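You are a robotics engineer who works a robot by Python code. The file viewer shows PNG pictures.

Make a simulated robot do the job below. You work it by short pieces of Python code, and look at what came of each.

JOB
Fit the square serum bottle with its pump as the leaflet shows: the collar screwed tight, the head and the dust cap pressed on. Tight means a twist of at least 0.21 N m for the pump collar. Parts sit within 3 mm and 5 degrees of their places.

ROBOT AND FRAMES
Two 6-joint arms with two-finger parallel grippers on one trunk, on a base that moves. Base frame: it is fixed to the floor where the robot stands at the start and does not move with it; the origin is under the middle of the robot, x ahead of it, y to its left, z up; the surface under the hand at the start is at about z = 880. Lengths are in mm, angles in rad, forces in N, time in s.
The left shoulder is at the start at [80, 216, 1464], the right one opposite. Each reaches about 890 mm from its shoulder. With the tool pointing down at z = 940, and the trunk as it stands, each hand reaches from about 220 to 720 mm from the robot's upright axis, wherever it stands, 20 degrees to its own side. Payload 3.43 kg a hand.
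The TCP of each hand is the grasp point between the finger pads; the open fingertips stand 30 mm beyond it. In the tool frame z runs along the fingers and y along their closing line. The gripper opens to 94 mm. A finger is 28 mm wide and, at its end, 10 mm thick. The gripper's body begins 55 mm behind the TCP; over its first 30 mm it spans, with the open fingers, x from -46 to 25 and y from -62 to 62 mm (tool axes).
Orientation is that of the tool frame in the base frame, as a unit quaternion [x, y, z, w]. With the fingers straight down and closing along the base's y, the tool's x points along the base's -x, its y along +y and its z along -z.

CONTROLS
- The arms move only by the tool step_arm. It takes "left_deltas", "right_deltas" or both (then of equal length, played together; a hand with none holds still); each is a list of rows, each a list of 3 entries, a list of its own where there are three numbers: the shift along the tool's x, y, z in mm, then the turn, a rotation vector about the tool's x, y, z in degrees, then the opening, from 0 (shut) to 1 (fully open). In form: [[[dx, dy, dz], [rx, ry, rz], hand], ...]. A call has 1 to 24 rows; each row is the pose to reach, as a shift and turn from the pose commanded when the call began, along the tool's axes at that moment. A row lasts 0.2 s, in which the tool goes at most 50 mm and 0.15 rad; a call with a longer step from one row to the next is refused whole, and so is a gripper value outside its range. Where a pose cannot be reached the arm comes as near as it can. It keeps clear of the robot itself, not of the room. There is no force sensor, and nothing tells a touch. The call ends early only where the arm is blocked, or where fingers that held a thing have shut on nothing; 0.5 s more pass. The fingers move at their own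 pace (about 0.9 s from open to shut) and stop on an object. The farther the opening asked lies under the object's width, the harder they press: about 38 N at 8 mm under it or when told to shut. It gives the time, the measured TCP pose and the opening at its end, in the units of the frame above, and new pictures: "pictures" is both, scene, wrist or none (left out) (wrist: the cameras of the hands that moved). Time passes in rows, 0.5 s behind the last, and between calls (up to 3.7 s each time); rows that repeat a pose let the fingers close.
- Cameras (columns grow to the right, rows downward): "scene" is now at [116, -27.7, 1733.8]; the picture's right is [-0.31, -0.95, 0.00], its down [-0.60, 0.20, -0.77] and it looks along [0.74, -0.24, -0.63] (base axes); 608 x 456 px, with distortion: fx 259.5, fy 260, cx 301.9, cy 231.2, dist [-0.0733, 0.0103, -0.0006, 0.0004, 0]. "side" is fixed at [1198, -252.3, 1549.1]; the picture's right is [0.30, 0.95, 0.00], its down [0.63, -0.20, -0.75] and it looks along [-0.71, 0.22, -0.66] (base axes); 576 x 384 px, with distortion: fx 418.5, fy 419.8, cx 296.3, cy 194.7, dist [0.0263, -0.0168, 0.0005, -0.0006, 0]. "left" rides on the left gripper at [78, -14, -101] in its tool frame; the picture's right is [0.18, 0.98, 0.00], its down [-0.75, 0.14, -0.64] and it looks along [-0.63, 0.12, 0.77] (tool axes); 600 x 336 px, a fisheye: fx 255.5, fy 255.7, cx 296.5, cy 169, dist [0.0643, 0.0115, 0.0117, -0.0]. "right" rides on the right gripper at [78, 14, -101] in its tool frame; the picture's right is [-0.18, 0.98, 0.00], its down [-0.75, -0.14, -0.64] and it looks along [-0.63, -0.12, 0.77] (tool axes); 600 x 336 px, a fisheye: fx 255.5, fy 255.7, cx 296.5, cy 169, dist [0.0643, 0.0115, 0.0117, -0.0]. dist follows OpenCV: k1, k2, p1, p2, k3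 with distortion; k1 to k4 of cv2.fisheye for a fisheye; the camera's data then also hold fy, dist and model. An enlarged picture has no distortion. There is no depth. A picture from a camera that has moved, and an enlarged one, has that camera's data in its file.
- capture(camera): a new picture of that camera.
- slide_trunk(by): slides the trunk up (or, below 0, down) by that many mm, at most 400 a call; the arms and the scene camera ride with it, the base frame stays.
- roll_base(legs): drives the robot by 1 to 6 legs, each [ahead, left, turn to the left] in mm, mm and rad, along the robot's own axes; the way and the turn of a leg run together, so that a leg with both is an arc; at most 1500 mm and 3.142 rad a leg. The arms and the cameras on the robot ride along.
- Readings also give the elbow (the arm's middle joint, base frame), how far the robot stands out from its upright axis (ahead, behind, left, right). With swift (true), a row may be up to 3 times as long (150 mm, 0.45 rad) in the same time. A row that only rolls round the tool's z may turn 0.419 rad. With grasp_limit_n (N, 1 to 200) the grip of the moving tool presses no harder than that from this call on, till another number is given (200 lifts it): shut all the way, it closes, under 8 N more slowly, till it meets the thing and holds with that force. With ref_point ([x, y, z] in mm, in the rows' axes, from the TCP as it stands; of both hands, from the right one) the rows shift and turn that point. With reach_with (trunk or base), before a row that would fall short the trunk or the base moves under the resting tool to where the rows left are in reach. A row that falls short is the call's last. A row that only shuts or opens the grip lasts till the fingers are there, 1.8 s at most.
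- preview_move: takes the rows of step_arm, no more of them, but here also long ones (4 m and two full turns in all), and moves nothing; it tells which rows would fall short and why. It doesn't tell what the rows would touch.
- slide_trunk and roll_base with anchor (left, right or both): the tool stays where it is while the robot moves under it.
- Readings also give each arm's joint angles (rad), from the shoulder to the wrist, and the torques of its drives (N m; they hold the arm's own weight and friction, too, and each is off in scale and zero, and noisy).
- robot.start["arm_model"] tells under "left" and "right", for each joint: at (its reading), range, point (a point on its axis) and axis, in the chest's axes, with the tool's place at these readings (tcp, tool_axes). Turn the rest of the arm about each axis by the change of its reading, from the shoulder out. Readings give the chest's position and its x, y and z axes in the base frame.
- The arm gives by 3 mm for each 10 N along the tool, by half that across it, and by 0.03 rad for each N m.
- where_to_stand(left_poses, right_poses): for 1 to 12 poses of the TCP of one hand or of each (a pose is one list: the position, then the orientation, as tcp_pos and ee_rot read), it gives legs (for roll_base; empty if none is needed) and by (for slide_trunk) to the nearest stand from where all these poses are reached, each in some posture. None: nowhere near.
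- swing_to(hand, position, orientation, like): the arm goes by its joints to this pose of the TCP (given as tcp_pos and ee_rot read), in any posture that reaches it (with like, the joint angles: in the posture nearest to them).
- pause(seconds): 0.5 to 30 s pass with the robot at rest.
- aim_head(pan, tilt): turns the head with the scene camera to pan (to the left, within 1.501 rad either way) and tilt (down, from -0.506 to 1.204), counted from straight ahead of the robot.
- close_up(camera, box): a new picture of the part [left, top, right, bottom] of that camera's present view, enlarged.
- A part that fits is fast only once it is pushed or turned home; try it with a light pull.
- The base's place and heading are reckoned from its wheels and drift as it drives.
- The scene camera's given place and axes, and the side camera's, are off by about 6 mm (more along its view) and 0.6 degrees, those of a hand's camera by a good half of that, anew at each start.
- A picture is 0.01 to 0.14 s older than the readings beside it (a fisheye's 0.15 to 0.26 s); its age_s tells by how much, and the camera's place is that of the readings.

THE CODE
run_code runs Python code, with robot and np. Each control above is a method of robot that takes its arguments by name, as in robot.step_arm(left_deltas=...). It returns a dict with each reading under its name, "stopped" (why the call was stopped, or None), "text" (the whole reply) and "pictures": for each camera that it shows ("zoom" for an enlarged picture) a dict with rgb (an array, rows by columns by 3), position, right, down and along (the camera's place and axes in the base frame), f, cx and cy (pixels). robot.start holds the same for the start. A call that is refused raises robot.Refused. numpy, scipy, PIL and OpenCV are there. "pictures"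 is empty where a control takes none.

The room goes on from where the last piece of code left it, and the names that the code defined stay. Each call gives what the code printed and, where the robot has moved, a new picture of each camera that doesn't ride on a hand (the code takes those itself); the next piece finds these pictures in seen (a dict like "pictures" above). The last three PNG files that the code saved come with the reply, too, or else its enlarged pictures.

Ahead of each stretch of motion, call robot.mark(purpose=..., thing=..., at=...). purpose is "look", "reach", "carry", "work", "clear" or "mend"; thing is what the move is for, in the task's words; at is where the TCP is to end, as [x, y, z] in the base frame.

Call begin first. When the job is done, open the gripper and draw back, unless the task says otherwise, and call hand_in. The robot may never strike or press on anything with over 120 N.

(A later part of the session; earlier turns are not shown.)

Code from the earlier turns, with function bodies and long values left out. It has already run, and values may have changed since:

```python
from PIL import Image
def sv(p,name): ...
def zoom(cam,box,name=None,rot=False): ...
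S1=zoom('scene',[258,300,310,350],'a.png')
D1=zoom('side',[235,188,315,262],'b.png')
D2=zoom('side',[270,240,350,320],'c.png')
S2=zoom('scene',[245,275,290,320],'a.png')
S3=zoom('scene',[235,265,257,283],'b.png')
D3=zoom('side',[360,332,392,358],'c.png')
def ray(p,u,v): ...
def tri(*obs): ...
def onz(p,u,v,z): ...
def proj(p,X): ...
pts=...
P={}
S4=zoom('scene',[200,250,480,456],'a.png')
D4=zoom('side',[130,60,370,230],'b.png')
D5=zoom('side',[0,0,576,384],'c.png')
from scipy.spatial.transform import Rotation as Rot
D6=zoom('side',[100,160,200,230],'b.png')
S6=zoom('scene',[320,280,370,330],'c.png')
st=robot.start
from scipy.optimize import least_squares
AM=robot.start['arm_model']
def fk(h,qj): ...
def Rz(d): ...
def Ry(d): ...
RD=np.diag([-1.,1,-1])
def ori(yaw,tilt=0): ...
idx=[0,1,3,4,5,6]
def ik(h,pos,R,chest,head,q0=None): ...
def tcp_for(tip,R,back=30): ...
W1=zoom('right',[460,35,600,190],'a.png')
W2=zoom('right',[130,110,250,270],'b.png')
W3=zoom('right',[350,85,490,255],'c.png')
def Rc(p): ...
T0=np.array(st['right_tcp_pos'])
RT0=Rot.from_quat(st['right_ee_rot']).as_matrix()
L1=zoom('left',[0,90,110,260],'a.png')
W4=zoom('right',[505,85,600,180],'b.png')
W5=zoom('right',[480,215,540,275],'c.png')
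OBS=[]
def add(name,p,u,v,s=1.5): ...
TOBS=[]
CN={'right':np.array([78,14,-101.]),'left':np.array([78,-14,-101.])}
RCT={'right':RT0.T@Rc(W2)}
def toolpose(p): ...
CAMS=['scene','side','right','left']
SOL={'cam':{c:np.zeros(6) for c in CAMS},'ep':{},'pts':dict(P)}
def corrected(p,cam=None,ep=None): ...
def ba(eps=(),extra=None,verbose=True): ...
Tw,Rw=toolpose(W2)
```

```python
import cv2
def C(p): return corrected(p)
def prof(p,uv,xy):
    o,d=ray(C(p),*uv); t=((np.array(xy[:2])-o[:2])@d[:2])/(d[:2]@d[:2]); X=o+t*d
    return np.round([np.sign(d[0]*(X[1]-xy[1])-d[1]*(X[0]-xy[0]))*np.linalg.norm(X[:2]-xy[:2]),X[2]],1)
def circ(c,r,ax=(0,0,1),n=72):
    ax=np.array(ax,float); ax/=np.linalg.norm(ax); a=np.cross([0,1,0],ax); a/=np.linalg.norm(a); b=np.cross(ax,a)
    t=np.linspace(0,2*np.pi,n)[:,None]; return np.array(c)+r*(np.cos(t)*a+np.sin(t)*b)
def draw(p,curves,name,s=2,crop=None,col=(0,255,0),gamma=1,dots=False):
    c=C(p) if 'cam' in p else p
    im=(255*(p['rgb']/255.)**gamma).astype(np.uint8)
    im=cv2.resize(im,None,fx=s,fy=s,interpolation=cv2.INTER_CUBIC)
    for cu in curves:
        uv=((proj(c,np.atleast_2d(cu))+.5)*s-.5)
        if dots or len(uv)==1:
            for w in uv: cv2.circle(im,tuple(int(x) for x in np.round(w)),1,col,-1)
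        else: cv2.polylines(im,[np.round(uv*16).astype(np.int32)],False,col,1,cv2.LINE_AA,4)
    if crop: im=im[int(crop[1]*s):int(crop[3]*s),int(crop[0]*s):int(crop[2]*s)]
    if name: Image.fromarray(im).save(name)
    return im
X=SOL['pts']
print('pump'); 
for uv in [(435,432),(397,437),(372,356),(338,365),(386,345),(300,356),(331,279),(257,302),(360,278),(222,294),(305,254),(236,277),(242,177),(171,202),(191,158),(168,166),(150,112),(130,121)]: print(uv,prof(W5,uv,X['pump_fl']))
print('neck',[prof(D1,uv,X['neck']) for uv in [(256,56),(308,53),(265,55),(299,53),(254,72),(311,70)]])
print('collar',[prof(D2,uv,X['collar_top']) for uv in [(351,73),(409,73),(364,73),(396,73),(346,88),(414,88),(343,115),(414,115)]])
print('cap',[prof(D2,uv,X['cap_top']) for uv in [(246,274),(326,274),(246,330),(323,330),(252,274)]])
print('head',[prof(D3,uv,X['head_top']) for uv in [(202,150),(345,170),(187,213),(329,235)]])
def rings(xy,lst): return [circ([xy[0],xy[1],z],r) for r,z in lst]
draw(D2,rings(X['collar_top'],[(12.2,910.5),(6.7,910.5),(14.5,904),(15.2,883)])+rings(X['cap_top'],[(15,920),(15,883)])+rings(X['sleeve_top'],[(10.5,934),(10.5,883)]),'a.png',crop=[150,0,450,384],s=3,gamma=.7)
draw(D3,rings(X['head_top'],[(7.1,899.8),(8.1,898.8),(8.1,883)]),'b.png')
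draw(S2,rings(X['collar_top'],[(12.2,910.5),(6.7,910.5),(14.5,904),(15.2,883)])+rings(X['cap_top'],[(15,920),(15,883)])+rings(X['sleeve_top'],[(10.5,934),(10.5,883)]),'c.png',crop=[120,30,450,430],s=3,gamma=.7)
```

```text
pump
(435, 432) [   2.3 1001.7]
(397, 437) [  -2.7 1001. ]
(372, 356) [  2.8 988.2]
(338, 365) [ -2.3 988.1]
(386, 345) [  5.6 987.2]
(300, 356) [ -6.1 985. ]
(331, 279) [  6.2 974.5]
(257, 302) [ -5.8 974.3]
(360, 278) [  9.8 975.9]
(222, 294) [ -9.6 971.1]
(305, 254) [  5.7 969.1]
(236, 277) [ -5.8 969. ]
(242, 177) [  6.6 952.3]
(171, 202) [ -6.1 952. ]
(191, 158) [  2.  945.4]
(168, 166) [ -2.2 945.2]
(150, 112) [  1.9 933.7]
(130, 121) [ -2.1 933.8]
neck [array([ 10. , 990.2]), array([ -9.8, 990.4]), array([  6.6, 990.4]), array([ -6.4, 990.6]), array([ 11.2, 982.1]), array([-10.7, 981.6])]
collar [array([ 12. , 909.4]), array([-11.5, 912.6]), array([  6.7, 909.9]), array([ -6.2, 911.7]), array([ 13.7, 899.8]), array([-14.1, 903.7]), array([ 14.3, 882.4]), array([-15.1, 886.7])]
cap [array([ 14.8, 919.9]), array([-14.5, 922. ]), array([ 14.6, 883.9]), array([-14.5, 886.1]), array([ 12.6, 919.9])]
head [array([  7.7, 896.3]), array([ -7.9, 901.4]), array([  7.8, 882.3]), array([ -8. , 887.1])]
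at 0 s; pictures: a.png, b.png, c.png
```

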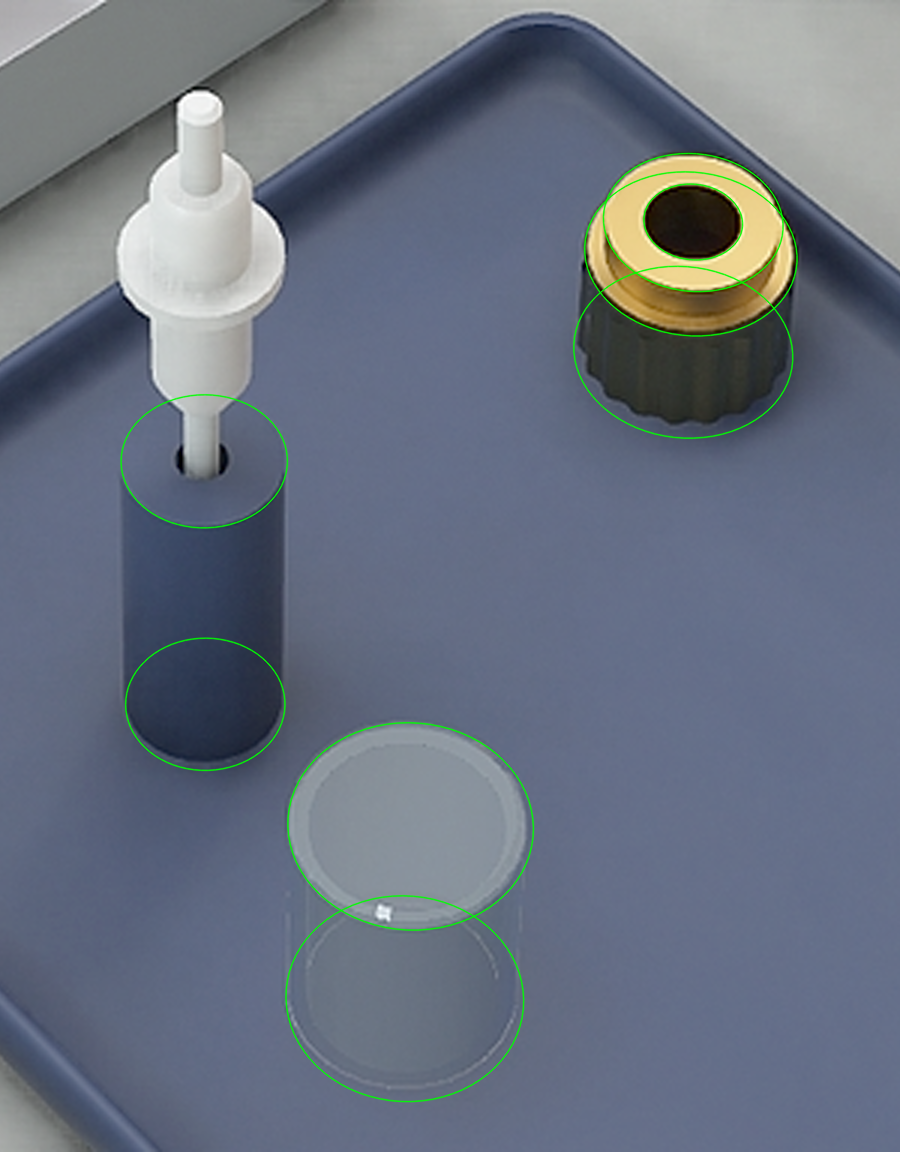

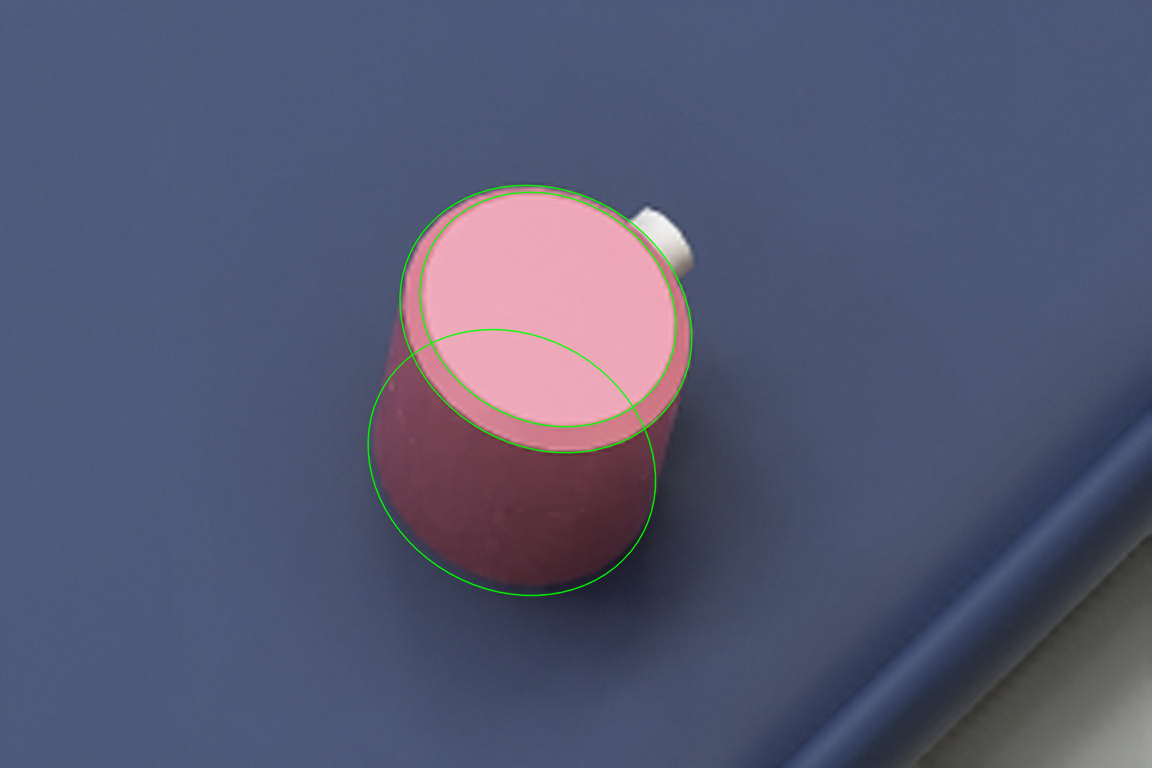

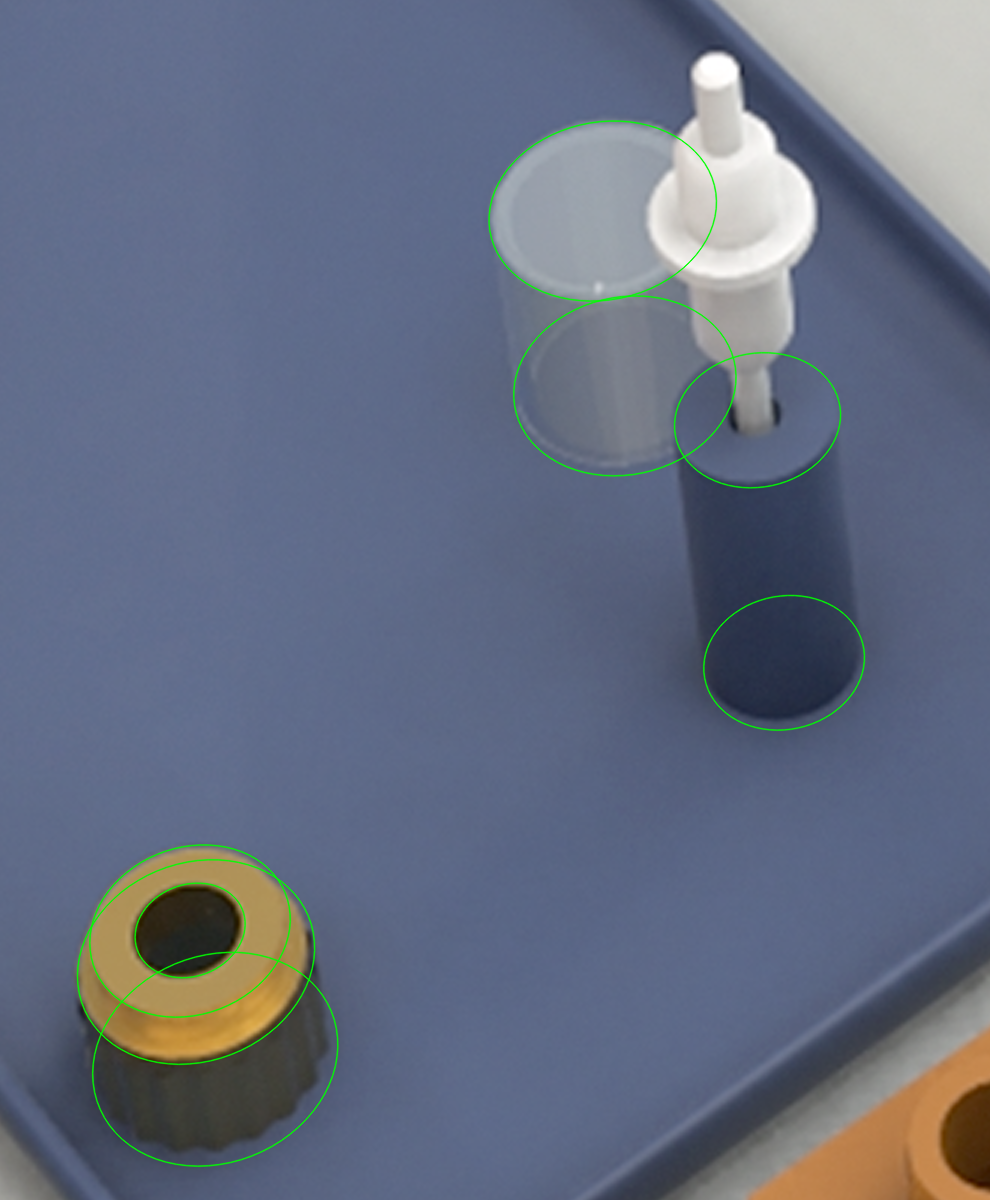

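```python
N,e=tri((C(S3),274.5,247.5),(C(D3),334,121)); d=N-X['head_top']; print(N,e,d,np.degrees(np.arctan2(d[1],d[0])))
for a,b in [('bt_front','bt_left'),('bt_right','bt_back'),('hold_front','hold_left'),('hold_right','hold_back'),('hold_right','hold_front'),('hold_back','hold_left')]:
    d=X[b]-X[a]; print(a,b,np.linalg.norm(d),np.degrees(np.arctan2(d[1],d[0])))
S7=zoom('scene',[160,245,260,365],'a.png'); S7['cam']='scene'; S7['ep']=0
base,head=(50,0),22.8
for name,tip,yaw,tilt in [('pump',(736,-110,978),23,20),('pumpup',(736,-110,1045),23,20),('overb',(592,-110,1095),23,20),('overb25',(592,-110,1095),23,25),('overb15',(592,-110,1095),23,15),('inb',(592,-110,996),23,20),
   ('collar',(699,-29,889),23,0),('collar',(699,-29,889),113,0),('collar',(699,-29,889),160,0),('collover',(592,-110,1028),23,0),('collover',(592,-110,1018),23,0),('collover',(592,-110,1030),23,5),
   ('head',(889,-19,892),5,30),('head',(889,-19,892),5,25),('head',(889,-19,892),5,20),('headb',(592,-110,1035),75,30),('headb',(592,-110,1035),75,25),('headb',(592,-110,1035),75,20),('cap',(786,-99,900),23,20),('capb',(592,-110,1055),23,20),('cap',(786,-99,900),23,10),('capb',(592,-110,1055),23,10)]:
    R=ori(yaw,tilt); ok=[]
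    for dz in (44,20,0,-25,-50,-75,-100):
        qq,e=ik('right',tcp_for(tip,R),R,np.array([*base,1464.8+dz]),head,q0=[0.2,.3,0,1.5,0,-1.8,np.radians(yaw-23)])
        if e<0.5: ok.append((dz,float(round(qq[3],2)),float(round(qq[5],2)),float(round(qq[6],2))))
    print('  ',name,yaw,tilt,ok)
```

```text
[885.73  -9.45 896.22] [0.3, 0.3] [-3.35  9.27 -3.54] 109.85505210693763
bt_front bt_left 40.80587250158821 22.760315569335404
bt_right bt_back 41.29988604905884 23.040912919568687
hold_front hold_left 98.74581933203613 23.068565769943344
hold_right hold_back 99.07228008132414 22.700842589873254
hold_right hold_front 98.42138600347852 112.71893339857539
hold_back hold_left 99.05437012147473 112.90998702656387
   pump 23 20 [(44, 1.49, -1.44, -0.34), (20, 1.55, -1.51, -0.33), (0, 1.6, -1.57, -0.32), (-25, 1.66, -1.65, -0.32), (-50, 1.7, -1.72, -0.31), (-75, 1.75, -1.79, -0.3), (-100, 1.79, -1.85, -0.29)]
   pumpup 23 20 [(44, 1.65, -1.64, -0.32), (20, 1.7, -1.71, -0.31), (0, 1.74, -1.76, -0.3), (-25, 1.78, -1.83, -0.29), (-50, 1.81, -1.9, -0.28), (-75, 1.84, -1.97, -0.28)]
   overb 23 20 [(44, 2.23, -1.91, -0.26), (20, 2.27, -1.99, -0.25)]
   overb25 23 25 [(44, 2.27, -1.8, -0.27), (20, 2.32, -1.89, -0.26), (0, 2.35, -1.96, -0.25)]
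   overb15 23 15 [(44, 2.19, -2.0, -0.25)]
   inb 23 20 [(44, 2.01, -1.58, -0.3), (20, 2.07, -1.66, -0.29), (0, 2.12, -1.72, -0.28), (-25, 2.17, -1.81, -0.27), (-50, 2.22, -1.89, -0.26), (-75, 2.27, -1.98, -0.25)]
   collar 23 0 [(44, 0.94, -1.43, -0.13), (20, 1.05, -1.52, -0.13), (0, 1.13, -1.59, -0.13), (-25, 1.22, -1.67, -0.13), (-50, 1.29, -1.74, -0.13), (-75, 1.36, -1.82, -0.13), (-100, 1.42, -1.89, -0.13)]
   collar 113 0 []
   collar 160 0 []
   collover 23 0 []
   collover 23 0 [(44, 1.87, -2.0, -0.25)]
   collover 23 5 [(44, 1.95, -1.96, -0.26)]
   head 5 30 [(-25, 0.52, -0.8, 0.21), (-50, 0.71, -0.93, 0.19), (-75, 0.83, -1.03, 0.18), (-100, 0.93, -1.12, 0.17)]
   head 5 25 [(-50, 0.54, -0.95, 0.18), (-75, 0.7, -1.07, 0.17), (-100, 0.82, -1.17, 0.16)]
   head 5 20 [(-75, 0.49, -1.07, 0.16), (-100, 0.65, -1.19, 0.16)]
   headb 75 30 [(44, 1.93, -1.86, -1.27), (20, 1.98, -1.93, -1.23), (0, 2.03, -1.98, -1.2)]
   headb 75 25 [(44, 1.94, -1.89, -1.24), (20, 2.0, -1.96, -1.21)]
   headb 75 20 [(44, 1.95, -1.93, -1.22), (20, 2.0, -2.0, -1.19)]
   cap 23 20 [(44, 0.96, -1.1, -0.37), (20, 1.07, -1.19, -0.35), (0, 1.14, -1.26, -0.34), (-25, 1.23, -1.34, -0.34), (-50, 1.31, -1.41, -0.33), (-75, 1.37, -1.49, -0.32), (-100, 1.43, -1.56, -0.31)]
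   capb 23 20 [(44, 2.15, -1.77, -0.28), (20, 2.2, -1.85, -0.27), (0, 2.24, -1.92, -0.26), (-25, 2.28, -2.01, -0.25)]
   cap 23 10 [(44, 0.73, -1.18, -0.32), (20, 0.86, -1.29, -0.31), (0, 0.96, -1.36, -0.31), (-25, 1.05, -1.45, -0.31), (-50, 1.14, -1.53, -0.3), (-75, 1.21, -1.61, -0.3), (-100, 1.27, -1.68, -0.29)]
   capb 23 10 [(44, 2.06, -1.96, -0.26)]
at 0 s; pictures: a.png
```

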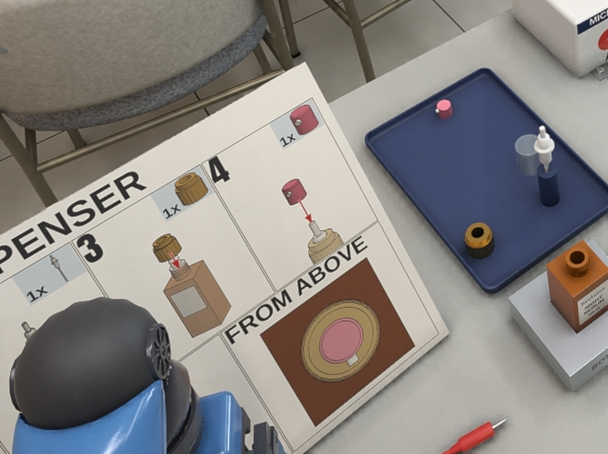

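```python
nv=np.array([np.cos(np.radians(22.85)),np.sin(np.radians(22.85)),0]); tv=np.array([-nv[1],nv[0],0])
def nt(p): return np.array([p@nv,p@tv,p[2]])
D7=zoom('side',[320,60,540,290],'a.png'); D7['cam']='side'; D7['ep']=0
Lc,e=tri((C(S7),304,63),(C(D5),445,140)); print(Lc,nt(Lc),e)
Lb,e=tri((C(S7),448,336),(C(D5),334,231)); print(Lb,nt(Lb),e)
for k in ('neck','pump_fl','collar_top','cap_top','head_top'): print(k,nt(X[k]))
for nb,tb,head in [(75,-20,34)]:
  base=(nb*nv+tb*tv)[:2]; print(base)
  for name,tip,yaw,tilt in [('pump',(736,-110,978),10,20),('pumpup',(736,-110,1045),10,20),('overb',(592,-110,1095),10,20),('overb25',(592,-110,1095),10,25),('overb18',(592,-110,1095),10,18),('inb',(592,-110,996),10,20),
   ('collar',(699,-29,889),23,0),('collar',(699,-29,889),113,0),('collar',(699,-29,889),160,0),('collover',(592,-110,1015),113,0),('collover',(592,-110,1010),113,0),('collover',(592,-110,1030),0,6),
   ('head',(889,-19,891),-37,16),('head',(889,-19,891),-45,10),('head',(889,-19,891),-67,8),('headb',(592,-110,1035),53,16),('headb',(592,-110,1035),45,10),('headb',(592,-110,1035),23,8),('cap',(786,-99,900),23,15),('capb',(592,-110,1055),23,15),('cap',(786,-99,900),23,10),('capb',(592,-110,1055),23,10)]:
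    R=ori(yaw,tilt); ok=[]
    for dz in (44,20,0,-25,-50,-75,-100):
        qq,e=ik('right',tcp_for(tip,R),R,np.array([*base,1464.8+dz]),head,q0=[0.4,.3,0,1.5,0,-1.8,-np.radians(yaw)])
        if e<0.5: ok.append((dz,float(round(qq[3],2)),float(round(qq[5],2)),float(round(qq[6],2))))
    print('  ',name,yaw,tilt,ok)
```

```text
[ 741.65  105.46 1169.41] [ 724.4  -190.81 1169.41] [26.2, 26.2]
[615.08  16.71 881.23] [ 573.3  -223.45  881.23] [0.1, 0.1]
neck [ 502.88 -330.77  989.95]
pump_fl [ 635.73 -387.04  974.52]
collar_top [ 633.18 -298.06  910.52]
cap_top [ 685.84 -396.4   920.31]
head_top [ 812.04 -362.49  899.76]
[76.88 10.69]
   pump 10 20 [(44, 1.72, -1.49, -0.17), (20, 1.78, -1.56, -0.17), (0, 1.83, -1.62, -0.16), (-25, 1.88, -1.7, -0.16), (-50, 1.93, -1.77, -0.15), (-75, 1.98, -1.85, -0.15), (-100, 2.02, -1.92, -0.14)]
   pumpup 10 20 [(44, 1.88, -1.69, -0.16), (20, 1.93, -1.76, -0.15), (0, 1.96, -1.82, -0.15), (-25, 2.0, -1.9, -0.14), (-50, 2.04, -1.97, -0.14)]
   overb 10 20 [(44, 2.41, -1.9, -0.15), (20, 2.46, -2.0, -0.14)]
   overb25 10 25 [(44, 2.44, -1.78, -0.16), (20, 2.49, -1.88, -0.15), (0, 2.53, -1.96, -0.14)]
   overb18 10 18 [(44, 2.39, -1.95, -0.14)]
   inb 10 20 [(44, 2.17, -1.55, -0.17), (20, 2.24, -1.63, -0.16), (0, 2.29, -1.7, -0.16), (-25, 2.34, -1.79, -0.15), (-50, 2.4, -1.89, -0.15), (-75, 2.45, -1.98, -0.14)]
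   collar 23 0 [(44, 1.29, -1.55, -0.19), (20, 1.37, -1.63, -0.19), (0, 1.44, -1.69, -0.19), (-25, 1.51, -1.77, -0.19), (-50, 1.58, -1.84, -0.19), (-75, 1.64, -1.92, -0.19), (-100, 1.7, -1.99, -0.19)]
   collar 113 0 [(44, 1.29, -1.55, -1.76), (20, 1.37, -1.63, -1.76), (0, 1.44, -1.69, -1.76), (-25, 1.51, -1.77, -1.76), (-50, 1.58, -1.84, -1.76), (-75, 1.64, -1.92, -1.76), (-100, 1.7, -1.99, -1.76)]
   collar 160 0 [(44, 1.29, -1.55, -2.58), (20, 1.37, -1.63, -2.58), (0, 1.44, -1.69, -2.58), (-25, 1.51, -1.77, -2.58), (-50, 1.58, -1.84, -2.58), (-75, 1.64, -1.92, -2.58), (-100, 1.7, -1.99, -2.58)]
   collover 113 0 []
   collover 113 0 [(44, 2.04, -2.0, -1.93)]
   collover 0 6 [(44, 2.15, -1.96, 0.04)]
   head -37 16 [(-25, 0.56, -1.2, 0.96), (-50, 0.72, -1.32, 0.93), (-75, 0.84, -1.41, 0.91), (-100, 0.93, -1.49, 0.89)]
   head -45 10 [(-50, 0.49, -1.29, 1.04), (-75, 0.66, -1.42, 1.02), (-100, 0.78, -1.51, 1.01)]
   head -67 8 [(-75, 0.39, -1.35, 1.41), (-100, 0.59, -1.49, 1.39)]
   headb 53 16 [(44, 2.18, -1.91, -0.95), (20, 2.23, -1.99, -0.93)]
   headb 45 10 [(44, 2.17, -1.96, -0.78)]
   headb 23 8 [(44, 2.17, -1.95, -0.37)]
   cap 23 15 [(44, 1.2, -1.29, -0.42), (20, 1.29, -1.37, -0.41), (0, 1.36, -1.43, -0.4), (-25, 1.43, -1.51, -0.39), (-50, 1.5, -1.58, -0.39), (-75, 1.56, -1.66, -0.38), (-100, 1.62, -1.73, -0.37)]
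   capb 23 15 [(44, 2.28, -1.89, -0.39), (20, 2.33, -1.98, -0.38)]
   cap 23 10 [(44, 1.13, -1.35, -0.39), (20, 1.22, -1.43, -0.39), (0, 1.29, -1.5, -0.38), (-25, 1.37, -1.57, -0.38), (-50, 1.43, -1.65, -0.37), (-75, 1.5, -1.72, -0.37), (-100, 1.55, -1.79, -0.36)]
   capb 23 10 [(44, 2.24, -1.98, -0.37)]
at 0 s; pictures: a.png
```

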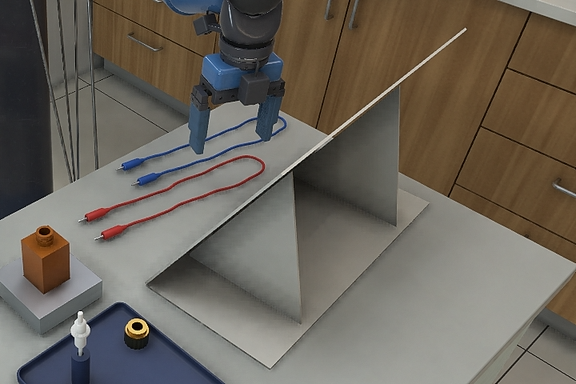

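```python
o,d=ray(C(S7),304,63); Lc=o+d*((-223.5-o@tv)/(d@tv)); print('leaflet top corner',nt(Lc))
LOG=[]
def show(r):
    global cur
    cur=r; LOG.append({k:v for k,v in r.items() if k!='pictures'})
    R=Rot.from_quat(r['right_ee_rot']).as_matrix()
    print('t',r['t'],'stop',r['stopped'],'tcp',r['right_tcp_pos'],'z',np.round(R[:,2]*1000),'yaw',round(np.degrees(np.arctan2(R[1,1],R[0,1]))-90,2),'open',r['right_opening'])
    print('  q',r['right_joint angles'],'tau',r['right_joint torques'],'chest',r['chest position'])
    return r
robot.mark(purpose='reach',thing='pump',at=[542,-336,1000])
r=show(robot.slide_trunk(by=43,anchor='right'))
r=show(robot.roll_base(legs=[[78,-12,0.593]],anchor='right'))
print(r['text'])
```

```text
leaflet top corner [ 781.56 -223.5  1087.84]
t 1.4 stop None tcp [541.7, -336.5, 999.8] z [   -2.     0. -1000.] yaw 0.0 open 94.1
  q [0.258, 0.349, 0.0, 1.419, 0.0, -1.768, -0.258] tau [-0.26, 9.48, 0.31, 4.57, 0.15, 0.04, 0.01] chest [0.7, -0.4, 1506.7]
t 6.8 stop None tcp [536.5, -345.1, 1000.8] z [    4.    -4. -1000.] yaw -0.8 open 94.1
  q [1.248, -0.002, 0.0, 1.88, -0.002, -1.874, -0.658] tau [-0.91, 5.37, 0.12, 4.39, 0.23, 0.01, 0.01] chest [76.1, 10.4, 1507.0]
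t: 6.8
left_tcp_pos: [363.2, 433.8, 1041.9]
left_ee_rot: [-0.285, 0.958, 0.001, 0.0]
left_opening: 93.9
left_joint angles: [-0.047, 0.136, 0.0, 1.852, 0.0, -1.988, 0.047]
left_joint torques: [-0.71, 10.46, -0.42, 5.75, -0.11, -0.09, 0.01]
left_elbow: [105.0, 279.2, 1153.1]
right_tcp_pos: [536.5, -345.1, 1000.8]
right_ee_rot: [0.007, 1.0, -0.002, 0.002]
right_opening: 94.1
right_joint angles: [1.248, -0.002, 0.0, 1.88, -0.002, -1.874, -0.658]
right_joint torques: [-0.91, 5.37, 0.12, 4.39, 0.23, 0.01, 0.01]
right_elbow: [289.9, -147.2, 1142.0]
trunk travel left (down, up): [-838.0, 2.0]
robot x, y, heading: [77.5, 15.0, 0.579]
stands out: [516.0, 392.0, 379.0, 608.0]
chest position: [76.1, 10.4, 1507.0]
chest axes: [[0.8373, 0.5468, 0.0004], [-0.5468, 0.8373, 0.0002], [-0.0002, -0.0004, 1.0]]
head pan, tilt: [-0.312, 0.688]
at 7 s; pictures: scene, side
```

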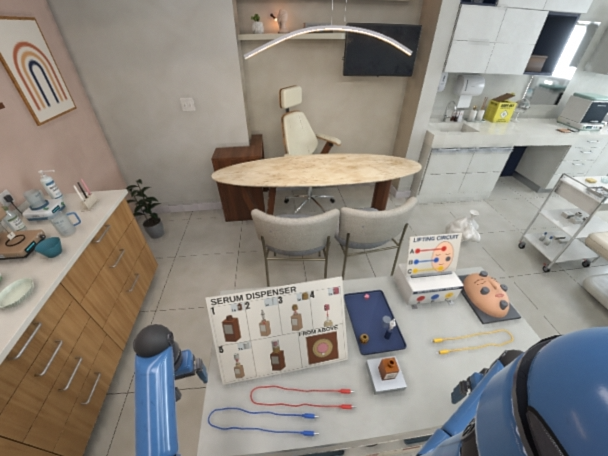

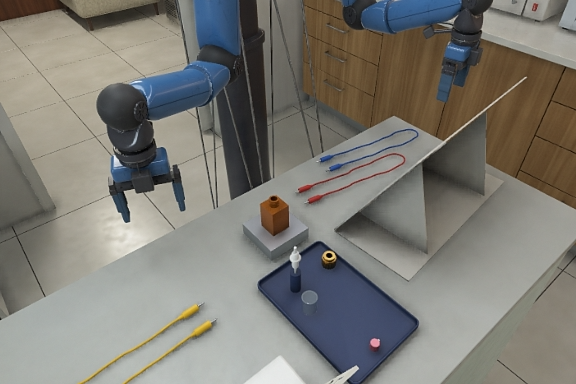

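```python
def Z(cam,box,name=None,rot=False):
    p=zoom(cam,box,name,rot); p['cam']=cam; p['ep']=0 if cam=='side' else 1; return p
def corrected(p,cam=None,ep=None):
    c=(cam or SOL['cam'])[p['cam']]; R=Rc(p)
    pos=np.array(p['position'])+R@c[:3]; R=R@Rot.from_rotvec(c[3:]).as_matrix()
    e=(SOL['ep'] if ep is None else ep).get(p['ep'])
    if e is not None:
        Re=Rot.from_rotvec([0,0,e[2]]).as_matrix(); pos=Re@pos+[e[0],e[1],0]; R=Re@R
    return dict(position=pos,right=R[:,0],down=R[:,1],along=R[:,2],f=p['f'],cx=p['cx'],cy=p['cy'],rgb=p['rgb'])
Z('scene',[200,275,352,388],'a.png')
S8=Z('scene',[362,350,414,396],'b.png')
S9=Z('scene',[345,288,410,356],'c.png')
print(seen['side']['position'],seen['side']['along'])
```

```text
[1198.  -252.3 1549.1] [-0.71  0.22 -0.66]
at 7 s; pictures: a.png, b.png, c.png
```

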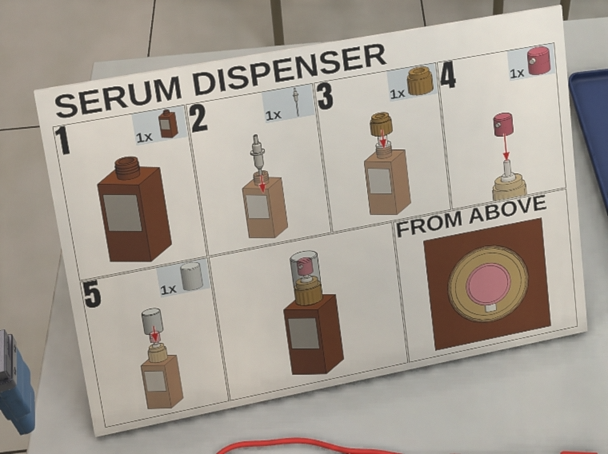

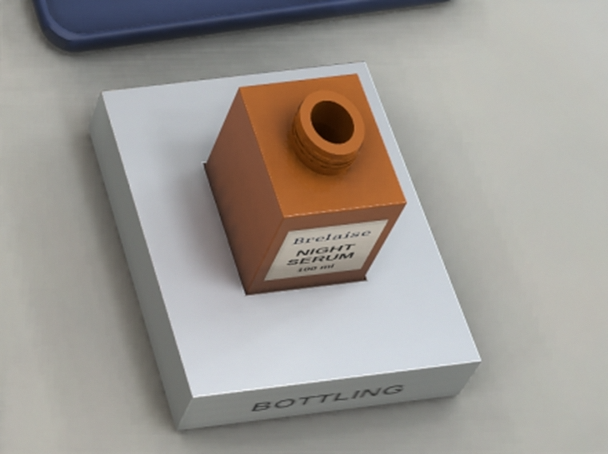

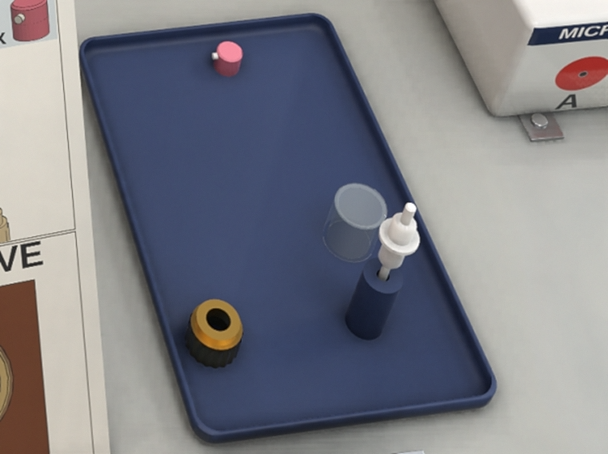

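```python
Z('scene',[262,333,300,378],'a.png')
W6=Z('right',[505,85,600,180],'b.png')
W7=Z('right',[480,215,540,275],'c.png')
```

```text
at 7 s; pictures: a.png, b.png, c.png
```

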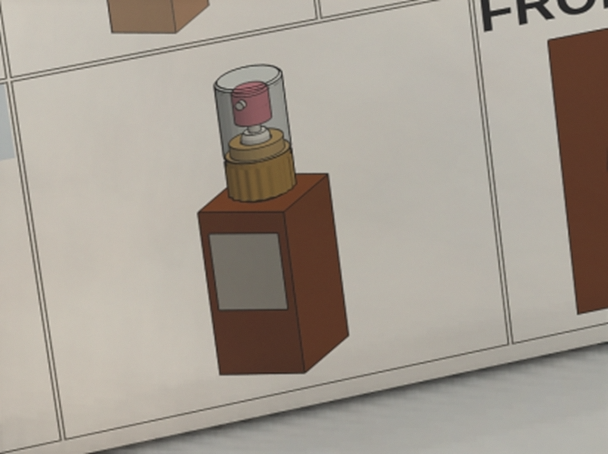

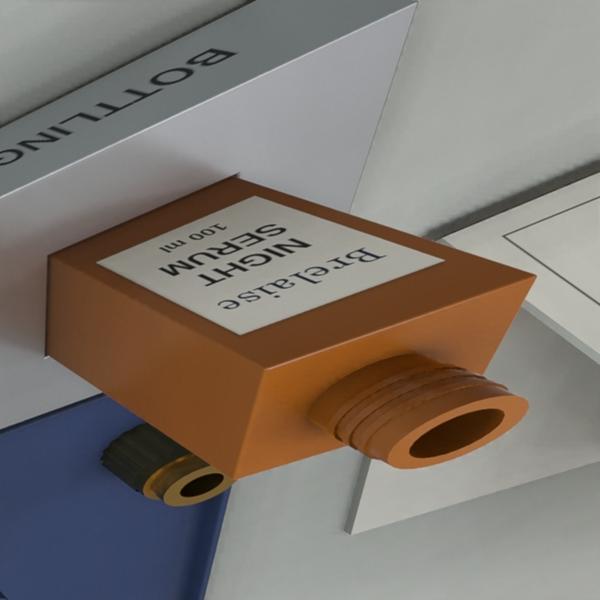

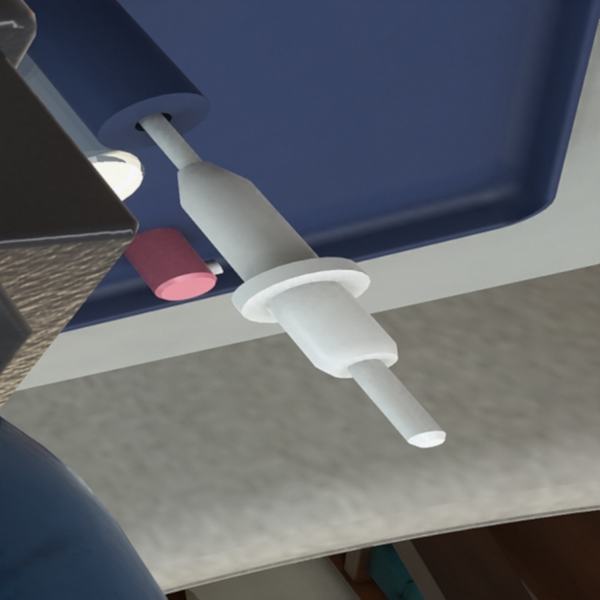

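```python
for n,u,v in [('neck',332,122),('bt_front',283.5,216.5),('bt_left',239,86.5),('bt_right',407,203.5),('bt_back',358,73.5),('hold_left',102.5,91.5),('hold_back',365,62),('hold_right',481.5,361.5),('hold_front',192,397),('pocket_left',202,163),('pocket_right',368,280)]: add(n,S8,u,v)
for n,u,v in [('pump_top',410,207),('pump_fl',399.5,235),('sleeve_top',383,277),('collar_top',218,319.5),('cap_top',360,207),('head_top',229,52)]: add(n,S9,u,v)
for n,u,v in [('bt_front',537,276),('bt_right',266,368),('bt_back',236,480),('neck',458,433),('collar_top',202,485.5),('hold_front',417,3)]: add(n,W6,u,v)
for n,u,v in [('pump_top',427,438),('sleeve_top',154,120),('pump_fl',303,295),('head_top',186,286)]: add(n,W7,u,v,2.5)
SOL['shot']={}
def key(p): return (p['cam'],)+tuple(np.round(p['position'],1))
def corrected(p,cam=None,ep=None,shot=None):
    c=(cam or SOL['cam'])[p['cam']]
    if 'R' not in p: p['R']=Rc(p); p['key']=key(p)
    R=p['R']; pos=np.array(p['position'],float)
    s=(SOL['shot'] if shot is None else shot).get(p['key'])
    if s is not None:
        dR=Rot.from_rotvec(s[3:]).as_matrix()
        if p['cam'] in CN:
            arm=R@RCT[p['cam']].T@CN[p['cam']]; pos=pos-arm+dR@arm
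        pos=pos+s[:3]; R=dR@R
    pos=pos+R@c[:3]; R=R@Rot.from_rotvec(c[3:]).as_matrix()
    e=(SOL['ep'] if ep is None else ep).get(p['ep'])
    if e is not None:
        Re=Rot.from_rotvec([0,0,e[2]]).as_matrix(); pos=Re@pos+[e[0],e[1],0]; R=Re@R
    return dict(position=pos,right=R[:,0],down=R[:,1],along=R[:,2],f=p['f'],cx=p['cx'],cy=p['cy'],rgb=p['rgb'])
def toolcam(p,cam=None):
    c=(cam or SOL['cam'])[p['cam']]; R=RCT[p['cam']]; pos=CN[p['cam']]+R@c[:3]; R=R@Rot.from_rotvec(c[3:]).as_matrix()
    return dict(position=pos,right=R[:,0],down=R[:,1],along=R[:,2],f=p['f'],cx=p['cx'],cy=p['cy'],rgb=p['rgb'])
def truetool(p,cam=None,ep=None,shot=None):
    a=corrected(p,cam,ep,shot); b=toolcam(p,cam)
    R=np.array([a['right'],a['down'],a['along']]).T@np.array([b['right'],b['down'],b['along']])
    return a['position']-R@b['position'],R
Rn=Rot.from_quat(cur['right_ee_rot']).as_matrix()
print(toolpose(W6)[0],cur['right_tcp_pos'],np.degrees(Rot.from_matrix(Rn.T@toolpose(W6)[1]).as_rotvec()))
# TOBS: (tool point or name, picture, hand picture that gives the tool pose, u, v, sigma)
TOBS=[(xt,p,W2,u,v,s) for xt,p,T,R,u,v,s in TOBS]
def ba(eps=(0,),extra=None,verbose=True):
    names=sorted({o[0] for o in OBS}|{o[0] for o in TOBS if isinstance(o[0],str)})
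    for n in names:
        if n not in SOL['pts']:
            SOL['pts'][n]=tri(*[(corrected(o[1]),o[2],o[3]) for o in OBS if o[0]==n])[0]
    shots=sorted({key(o[1]) for o in OBS if o[1]['cam']!='side'}|{key(o[2]) for o in TOBS})
    x0=np.concatenate([SOL['cam'][c] for c in CAMS]+[SOL['ep'].get(e,np.zeros(3)) for e in eps]+[SOL['pts'][n] for n in names]+[SOL['shot'].get(k,np.zeros(6)) for k in shots])
    def un(x):
        cam={c:x[6*i:6*i+6] for i,c in enumerate(CAMS)}; ep={e:x[24+3*i:27+3*i] for i,e in enumerate(eps)}
        k=24+3*len(eps); k2=k+3*len(names)
        return cam,ep,{n:x[k+3*i:k+3*i+3] for i,n in enumerate(names)},{s:x[k2+6*i:k2+6*i+6] for i,s in enumerate(shots)}
    def f(x):
        cam,ep,X,sh=un(x); cache={}; res=[]; tc={}
        def cc(p):
            if id(p) not in cache: cache[id(p)]=corrected(p,cam,ep,sh)
            return cache[id(p)]
        for n,p,u,v,s in OBS:
            c=cc(p); depth=(X[n]-c['position'])@c['along']
            res.append((proj(c,X[n])-[u,v])/np.hypot(s*.7,0.12*p['f']/depth))
        for xt,p,pw,u,v,s in TOBS:
            if id(pw) not in tc: tc[id(pw)]=truetool(pw,cam,ep,sh)
            T,R=tc[id(pw)]; res.append((proj(cc(p),T+R@(X[xt] if isinstance(xt,str) else np.array(xt)))-[u,v])/s)
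        for c in CAMS:
            k=1 if c in('scene','side') else .55
            res.append(cam[c]/(k*np.array([4,4,6,.007,.007,.007])))
        for e in eps: res.append(ep[e]/[15,15,.02])
        for s in shots: res.append(sh[s]/[.45,.45,.45,.0015,.0015,.0015])
        if extra: res.append(extra(X))
        return np.concatenate(res)
    s=least_squares(f,x0,loss='soft_l1',f_scale=2,x_scale='jac',max_nfev=15)
    SOL['cam'],SOL['ep'],X,SOL['shot']=un(s.x); SOL['pts'].update(X)
    sd=np.sqrt(np.diag(np.linalg.inv(s.jac.T@s.jac))); SD=un(sd)[2]
    if verbose:
        for c in CAMS: print(c,SOL['cam'][c][:3],np.degrees(SOL['cam'][c][3:]))
        for e in eps: print('ep',e,SOL['ep'][e][:2],np.degrees(SOL['ep'][e][2]))
        for n in names:
            if verbose>1 or not n.startswith(('hold','pocket','bt_','lab')): print(n,X[n],SD[n])
        rr=s.fun[:2*(len(OBS)+len(TOBS))].reshape(-1,2); print('rms',np.sqrt((rr**2).mean()))
        for o,e in zip(OBS+TOBS,rr):
            if np.linalg.norm(e)>2.5: print('  big',o[0],o[1]['cam'],e)
def level(X):
    h=np.array([X[k][2] for k in('hold_front','hold_left','hold_right','hold_back')]); B=np.array([X[k] for k in('bt_front','bt_left','bt_right','bt_back')])
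    return np.r_[(h-h.mean())/.1,(B[:,2]-B[:,2].mean())/.1]
import time; t0=time.time(); ba(extra=level,verbose=2); print(time.time()-t0)
```

```text
[ 535.04 -344.59 1000.18] [536.5, -345.1, 1000.8] [-0.05  0.2  -0.01]
scene [ 0.25 -1.64  5.86] [ 0.05 -0.5  -0.34]
side [2.2  0.66 2.01] [ 0.21 -0.17  0.04]
right [-0.81 -1.57  0.66] [-0.44 -0.09  0.23]
left [1.7  1.66 1.58] [-0.03 -0.09 -0.16]
ep 0 [-0.58  1.7 ] -0.708613757031521
bt_back [ 617.19 -126.46  973.51] [1.01 0.91 1.11]
bt_front [ 563.58 -103.5   973.44] [0.97 0.93 1.12]
bt_left [601.68 -88.2  973.51] [1.06 0.97 1.12]
bt_right [ 578.72 -142.25  973.45] [0.94 0.87 1.11]
cap_top [ 784.89 -106.89  920.23] [1.39 1.14 1.42]
collar_top [699.05 -35.62 910.55] [1.29 1.16 1.4 ]
head_top [889.34 -27.78 899.97] [1.7  1.41 1.59]
hold_back [ 654.48 -142.57  912.7 ] [1.12 0.96 1.24]
hold_front [525.59 -88.   912.75] [1.   0.98 1.24]
hold_left [617.27 -50.68 912.7 ] [1.16 1.06 1.24]
hold_right [ 562.5  -179.69  912.7 ] [0.97 0.87 1.24]
neck [ 590.16 -115.07  989.85] [0.98 0.91 1.11]
pocket_left [601.85 -87.01 913.16] [1.1 1.  1.3]
pocket_right [ 578.29 -143.36  912.81] [1.01 0.91 1.27]
pump_fl [ 735.04 -117.18  974.68] [1.24 1.02 1.19]
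pump_top [ 735.16 -117.12 1001.59] [1.23 1.02 1.16]
sleeve_top [ 734.48 -117.18  934.39] [1.27 1.02 1.25]
rms 0.5526543519830067
1.3404943943023682
at 7 s; pictures: none, as the robot has not moved
```

```python
from scipy.spatial.transform import Slerp
from scipy.ndimage import gaussian_filter1d
X=SOL['pts']
Ta,Ra=toolpose(W6)
CMD=[(Ta+np.array(cur['right_tcp_pos']))/2, Rot.from_matrix([Ra,Rn]).mean().as_matrix(), 1.0]
def plan(wps,v=32,w=0.12,smooth=0.07,minrows=2,ease=True):
    """wps: (tcp, R, opening); gives evenly timed poses on a rounded path"""
    Ps=np.array([CMD[0]]+[p[0] for p in wps],float); Rs=Rot.from_matrix([CMD[1]]+[p[1] for p in wps]); Os=np.array([CMD[2]]+[p[2] for p in wps])
    seg=[max(np.linalg.norm(Ps[i+1]-Ps[i])/v,(Rs[i].inv()*Rs[i+1]).magnitude()/w,1e-3) for i in range(len(wps))]
    s=np.r_[0,np.cumsum(seg)]; M=400; g=np.linspace(0,s[-1],M)
    Pg=np.stack([np.interp(g,s,Ps[:,k]) for k in range(3)],1)
    if smooth and len(wps)>1:
        ext=np.r_[2*Pg[0]-Pg[:0:-1],Pg,2*Pg[-1]-Pg[-2::-1]]; Pg=gaussian_filter1d(ext,smooth*M,axis=0)[M-1:2*M-1]
    n=int(min(24,max(minrows,np.ceil(s[-1]*(1.15 if ease else 1)))))
    u=np.arange(1,n+1)/n
    if ease and n>2:
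        vel=np.minimum(1,np.minimum(np.arange(n)+.8,np.arange(n)[::-1]+.6)/2.2); u=np.cumsum(vel)/vel.sum()
    sl=Slerp(s,Rs); uu=np.clip(u*s[-1],0,s[-1])
    return [(np.array([np.interp(a,g,Pg[:,k]) for k in range(3)]),sl(a).as_matrix(),float(np.interp(a,s,Os))) for a in uu]
def rows_of(poses):
    return [[[float(x) for x in CMD[1].T@(p-CMD[0])],[float(x) for x in np.degrees(Rot.from_matrix(CMD[1].T@R).as_rotvec())],float(np.clip(o,0,1))] for p,R,o in poses]
def prev(poses): print(len(poses),'rows:',robot.preview_move(right_deltas=rows_of(poses))['text'])
ERR=[]
def run(poses,**kw):
    r=robot.step_arm(right_deltas=rows_of(poses),**kw); show(r)
    CMD[:]=[np.array(poses[-1][0],float),poses[-1][1],poses[-1][2]]
    e=np.r_[np.array(r['right_tcp_pos'])-CMD[0],np.degrees((Rot.from_quat(r['right_ee_rot'])*Rot.from_matrix(CMD[1]).inv()).as_rotvec())]
    ERR.append(e); print('  read-cmd',e)
    if r['stopped'] or len(r['text'].split('\n'))>19: print(r['text'])
    return r
Rp=ori(10,20)
pump_xy=X['pump_fl'][:2].copy()
pre=tcp_for([*pump_xy,1012],Rp)
pl=plan([(tcp_for([690,-195,1035],Rp),ori(8,17),0.55),(pre,Rp,0.45)])
for p,R,o in pl: print(p+30*R[:,2],round(o,2))
prev(pl)
```

```text
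[ 543.65 -337.36  973.7 ] 0.98
[ 561.22 -320.25  980.94] 0.93
[ 582.69 -299.32  989.83] 0.86
[ 604.16 -278.36  998.77] 0.8
[ 625.61 -257.38 1007.77] 0.74
[ 647.05 -236.37 1016.81] 0.67
[ 668.3  -215.19 1025.4 ] 0.61
[ 688.09 -192.82 1029.88] 0.55
[ 704.57 -168.3  1026.34] 0.52
[ 719.86 -142.79 1019.34] 0.48
[ 730.9  -124.16 1014.  ] 0.46
[ 735.04 -117.18 1012.  ] 0.45
12 rows: every row is in reach
at 7 s; pictures: scene, side
```

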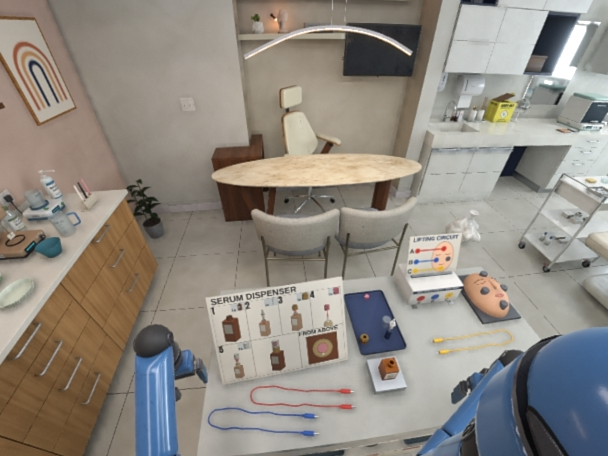

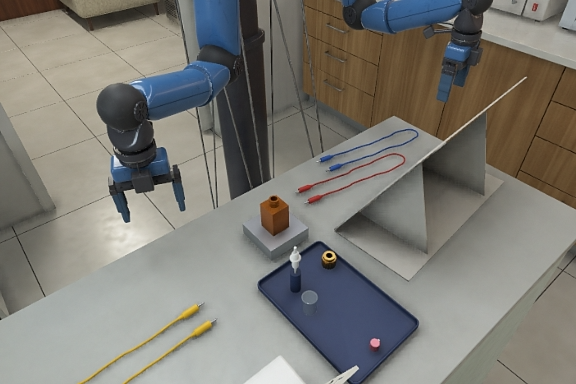

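```python
pre=tcp_for([*pump_xy,1017],Rp)
pl=plan([(tcp_for([690,-195,1032],Rp),ori(8,17),0.55),(pre,Rp,0.45)])
robot.mark(purpose='reach',thing='pump',at=[float(x) for x in tcp_for([*pump_xy,979],Rp)])
r=run(pl,pictures='wrist')
sv(r['pictures']['right'],'a.png')
W8=Z('right',[230,10,380,160],'b.png')
D8=Z('side',[250,195,346,275],'c.png')
print(toolpose(W8)[0]-CMD[0])
for k in ('pump_top','pump_fl','sleeve_top'): print(k,proj(C(W8),X[k]))
```

```text
t 9.6 stop None tcp [725.3, -116.6, 1043.8] z [ 337.   59. -940.] yaw 10.02 open 42.0
  q [0.588, 0.136, 0.0, 1.813, 0.061, -1.607, -0.171] tau [-0.87, 6.89, 0.03, 4.98, 0.25, 0.37, -0.03] chest [76.6, 10.9, 1507.0]
  read-cmd [ 0.37  2.36 -1.39 -0.02 -0.    0.02]
t: 9.6
left_tcp_pos: [363.6, 434.0, 1041.7]
left_ee_rot: [-0.285, 0.958, 0.001, 0.0]
left_opening: 93.9
left_joint angles: [-0.047, 0.136, 0.0, 1.852, 0.0, -1.988, 0.047]
left_joint torques: [-1.22, 10.68, -0.35, 6.17, -0.01, -0.07, 0.01]
left_elbow: [105.0, 279.2, 1153.1]
right_tcp_pos: [725.3, -116.6, 1043.8]
right_ee_rot: [-0.086, 0.981, 0.015, 0.173]
right_opening: 42.0
right_joint angles: [0.588, 0.136, 0.0, 1.813, 0.061, -1.607, -0.171]
right_joint torques: [-0.87, 6.89, 0.03, 4.98, 0.25, 0.37, -0.03]
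right_elbow: [348.4, -127.7, 1153.1]
right joints allow a turn about the tool's z of: [3.142, -2.793]
trunk travel left (down, up): [-838.0, 2.0]
robot x, y, heading: [77.4, 15.0, 0.579]
stands out: [517.0, 392.0, 379.0, 508.0]
chest position: [76.6, 10.9, 1507.0]
chest axes: [[0.8374, 0.5467, -0.0001], [-0.5467, 0.8374, 0.0001], [0.0002, 0.0, 1.0]]
head pan, tilt: [-0.312, 0.688]
[-1.59  0.51 -1.54]
pump_top [265.65 441.75]
pump_fl [256.22 337.12]
sleeve_top [244.86 206.06]
at 10 s; pictures: scene, side, a.png, b.png, c.png
```

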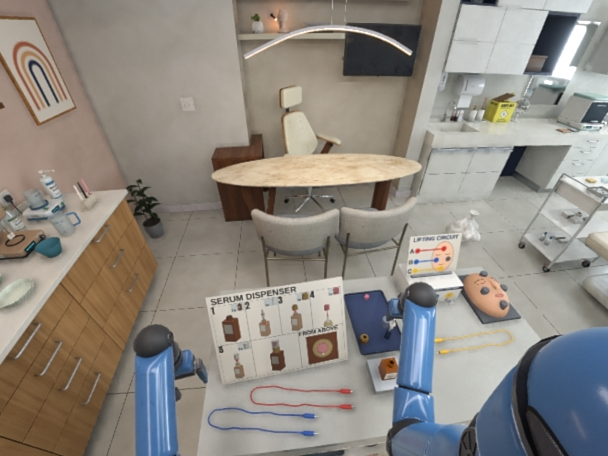

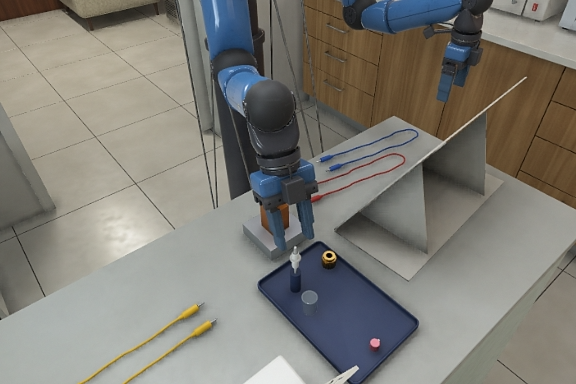

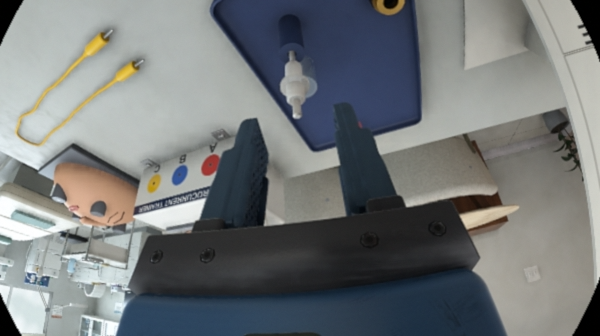

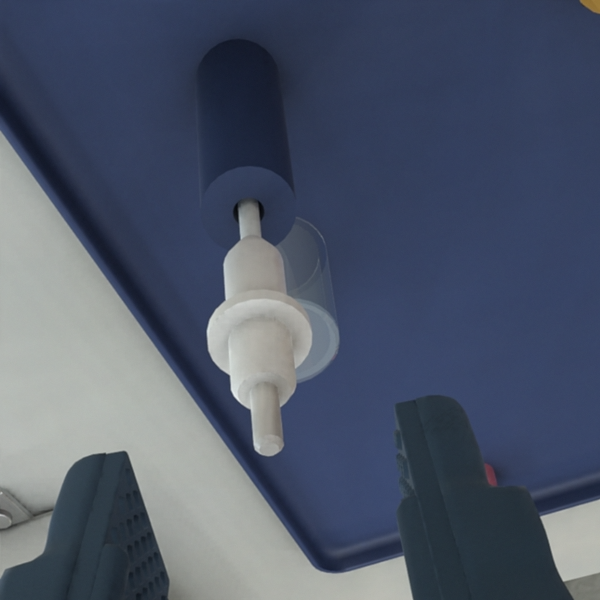

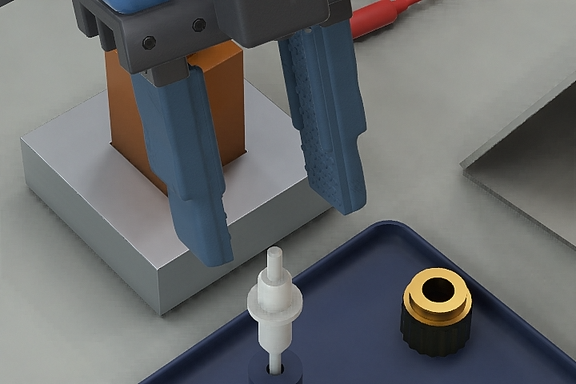

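```python
pw=r['pictures']['right']; Rr=Rot.from_quat(r['right_ee_rot']).as_matrix()
print(Rr.T@(pw['position']-np.array(r['right_tcp_pos'])), np.round(Rr.T@Rc(pw),4).tolist(), np.round(RCT['right'],4).tolist())
p2=robot.capture(camera='right'); print(p2.keys(), p2['pictures']['right']['position'],W8['position'],pw['position'])
def fkw(r):
    p,R,_=fk('right',r['right_joint angles']); A=np.array(r['chest axes']).T; return A@p+r['chest position']
for l in [st]+LOG: print(fkw(l)-l['right_tcp_pos'])
def finger_curves(T,R,op,zt=30):
    cs=[]
    for s in (-1,1):
        y=s*op/2; cs.append(np.array([[14,y,-20],[14,y,zt],[-14,y,zt],[-14,y,-20]])@R.T+T)
    return cs
D9=Z('side',[270,215,325,262])
T,R=truetool(W8)
draw(D9,finger_curves(T,R,42),'a.png',gamma=.7)
draw(W8,finger_curves(T,R,42),'b.png',gamma=.7)
```

```text
[  79.84   12.68 -101.86] [[-0.1862, -0.7547, -0.6291], [0.9825, -0.1429, -0.1194], [0.0002, -0.6404, 0.7681]] [[-0.1822, -0.7536, -0.6316], [0.9833, -0.1389, -0.118], [0.0012, -0.6425, 0.7663]]
dict_keys(['stopped', 'text', 'taken', 'pictures']) [ 614.9 -123.2 1112.2] [ 614.9 -123.2 1112.2] [ 614.9 -123.2 1112.2]
[-0.18 -0.78  0.54]
[ 0.17 -1.36  0.04]
[-0.65  0.57 -0.35]
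[-0.78 -1.47 -0.59]
at 10 s; pictures: a.png, b.png
```

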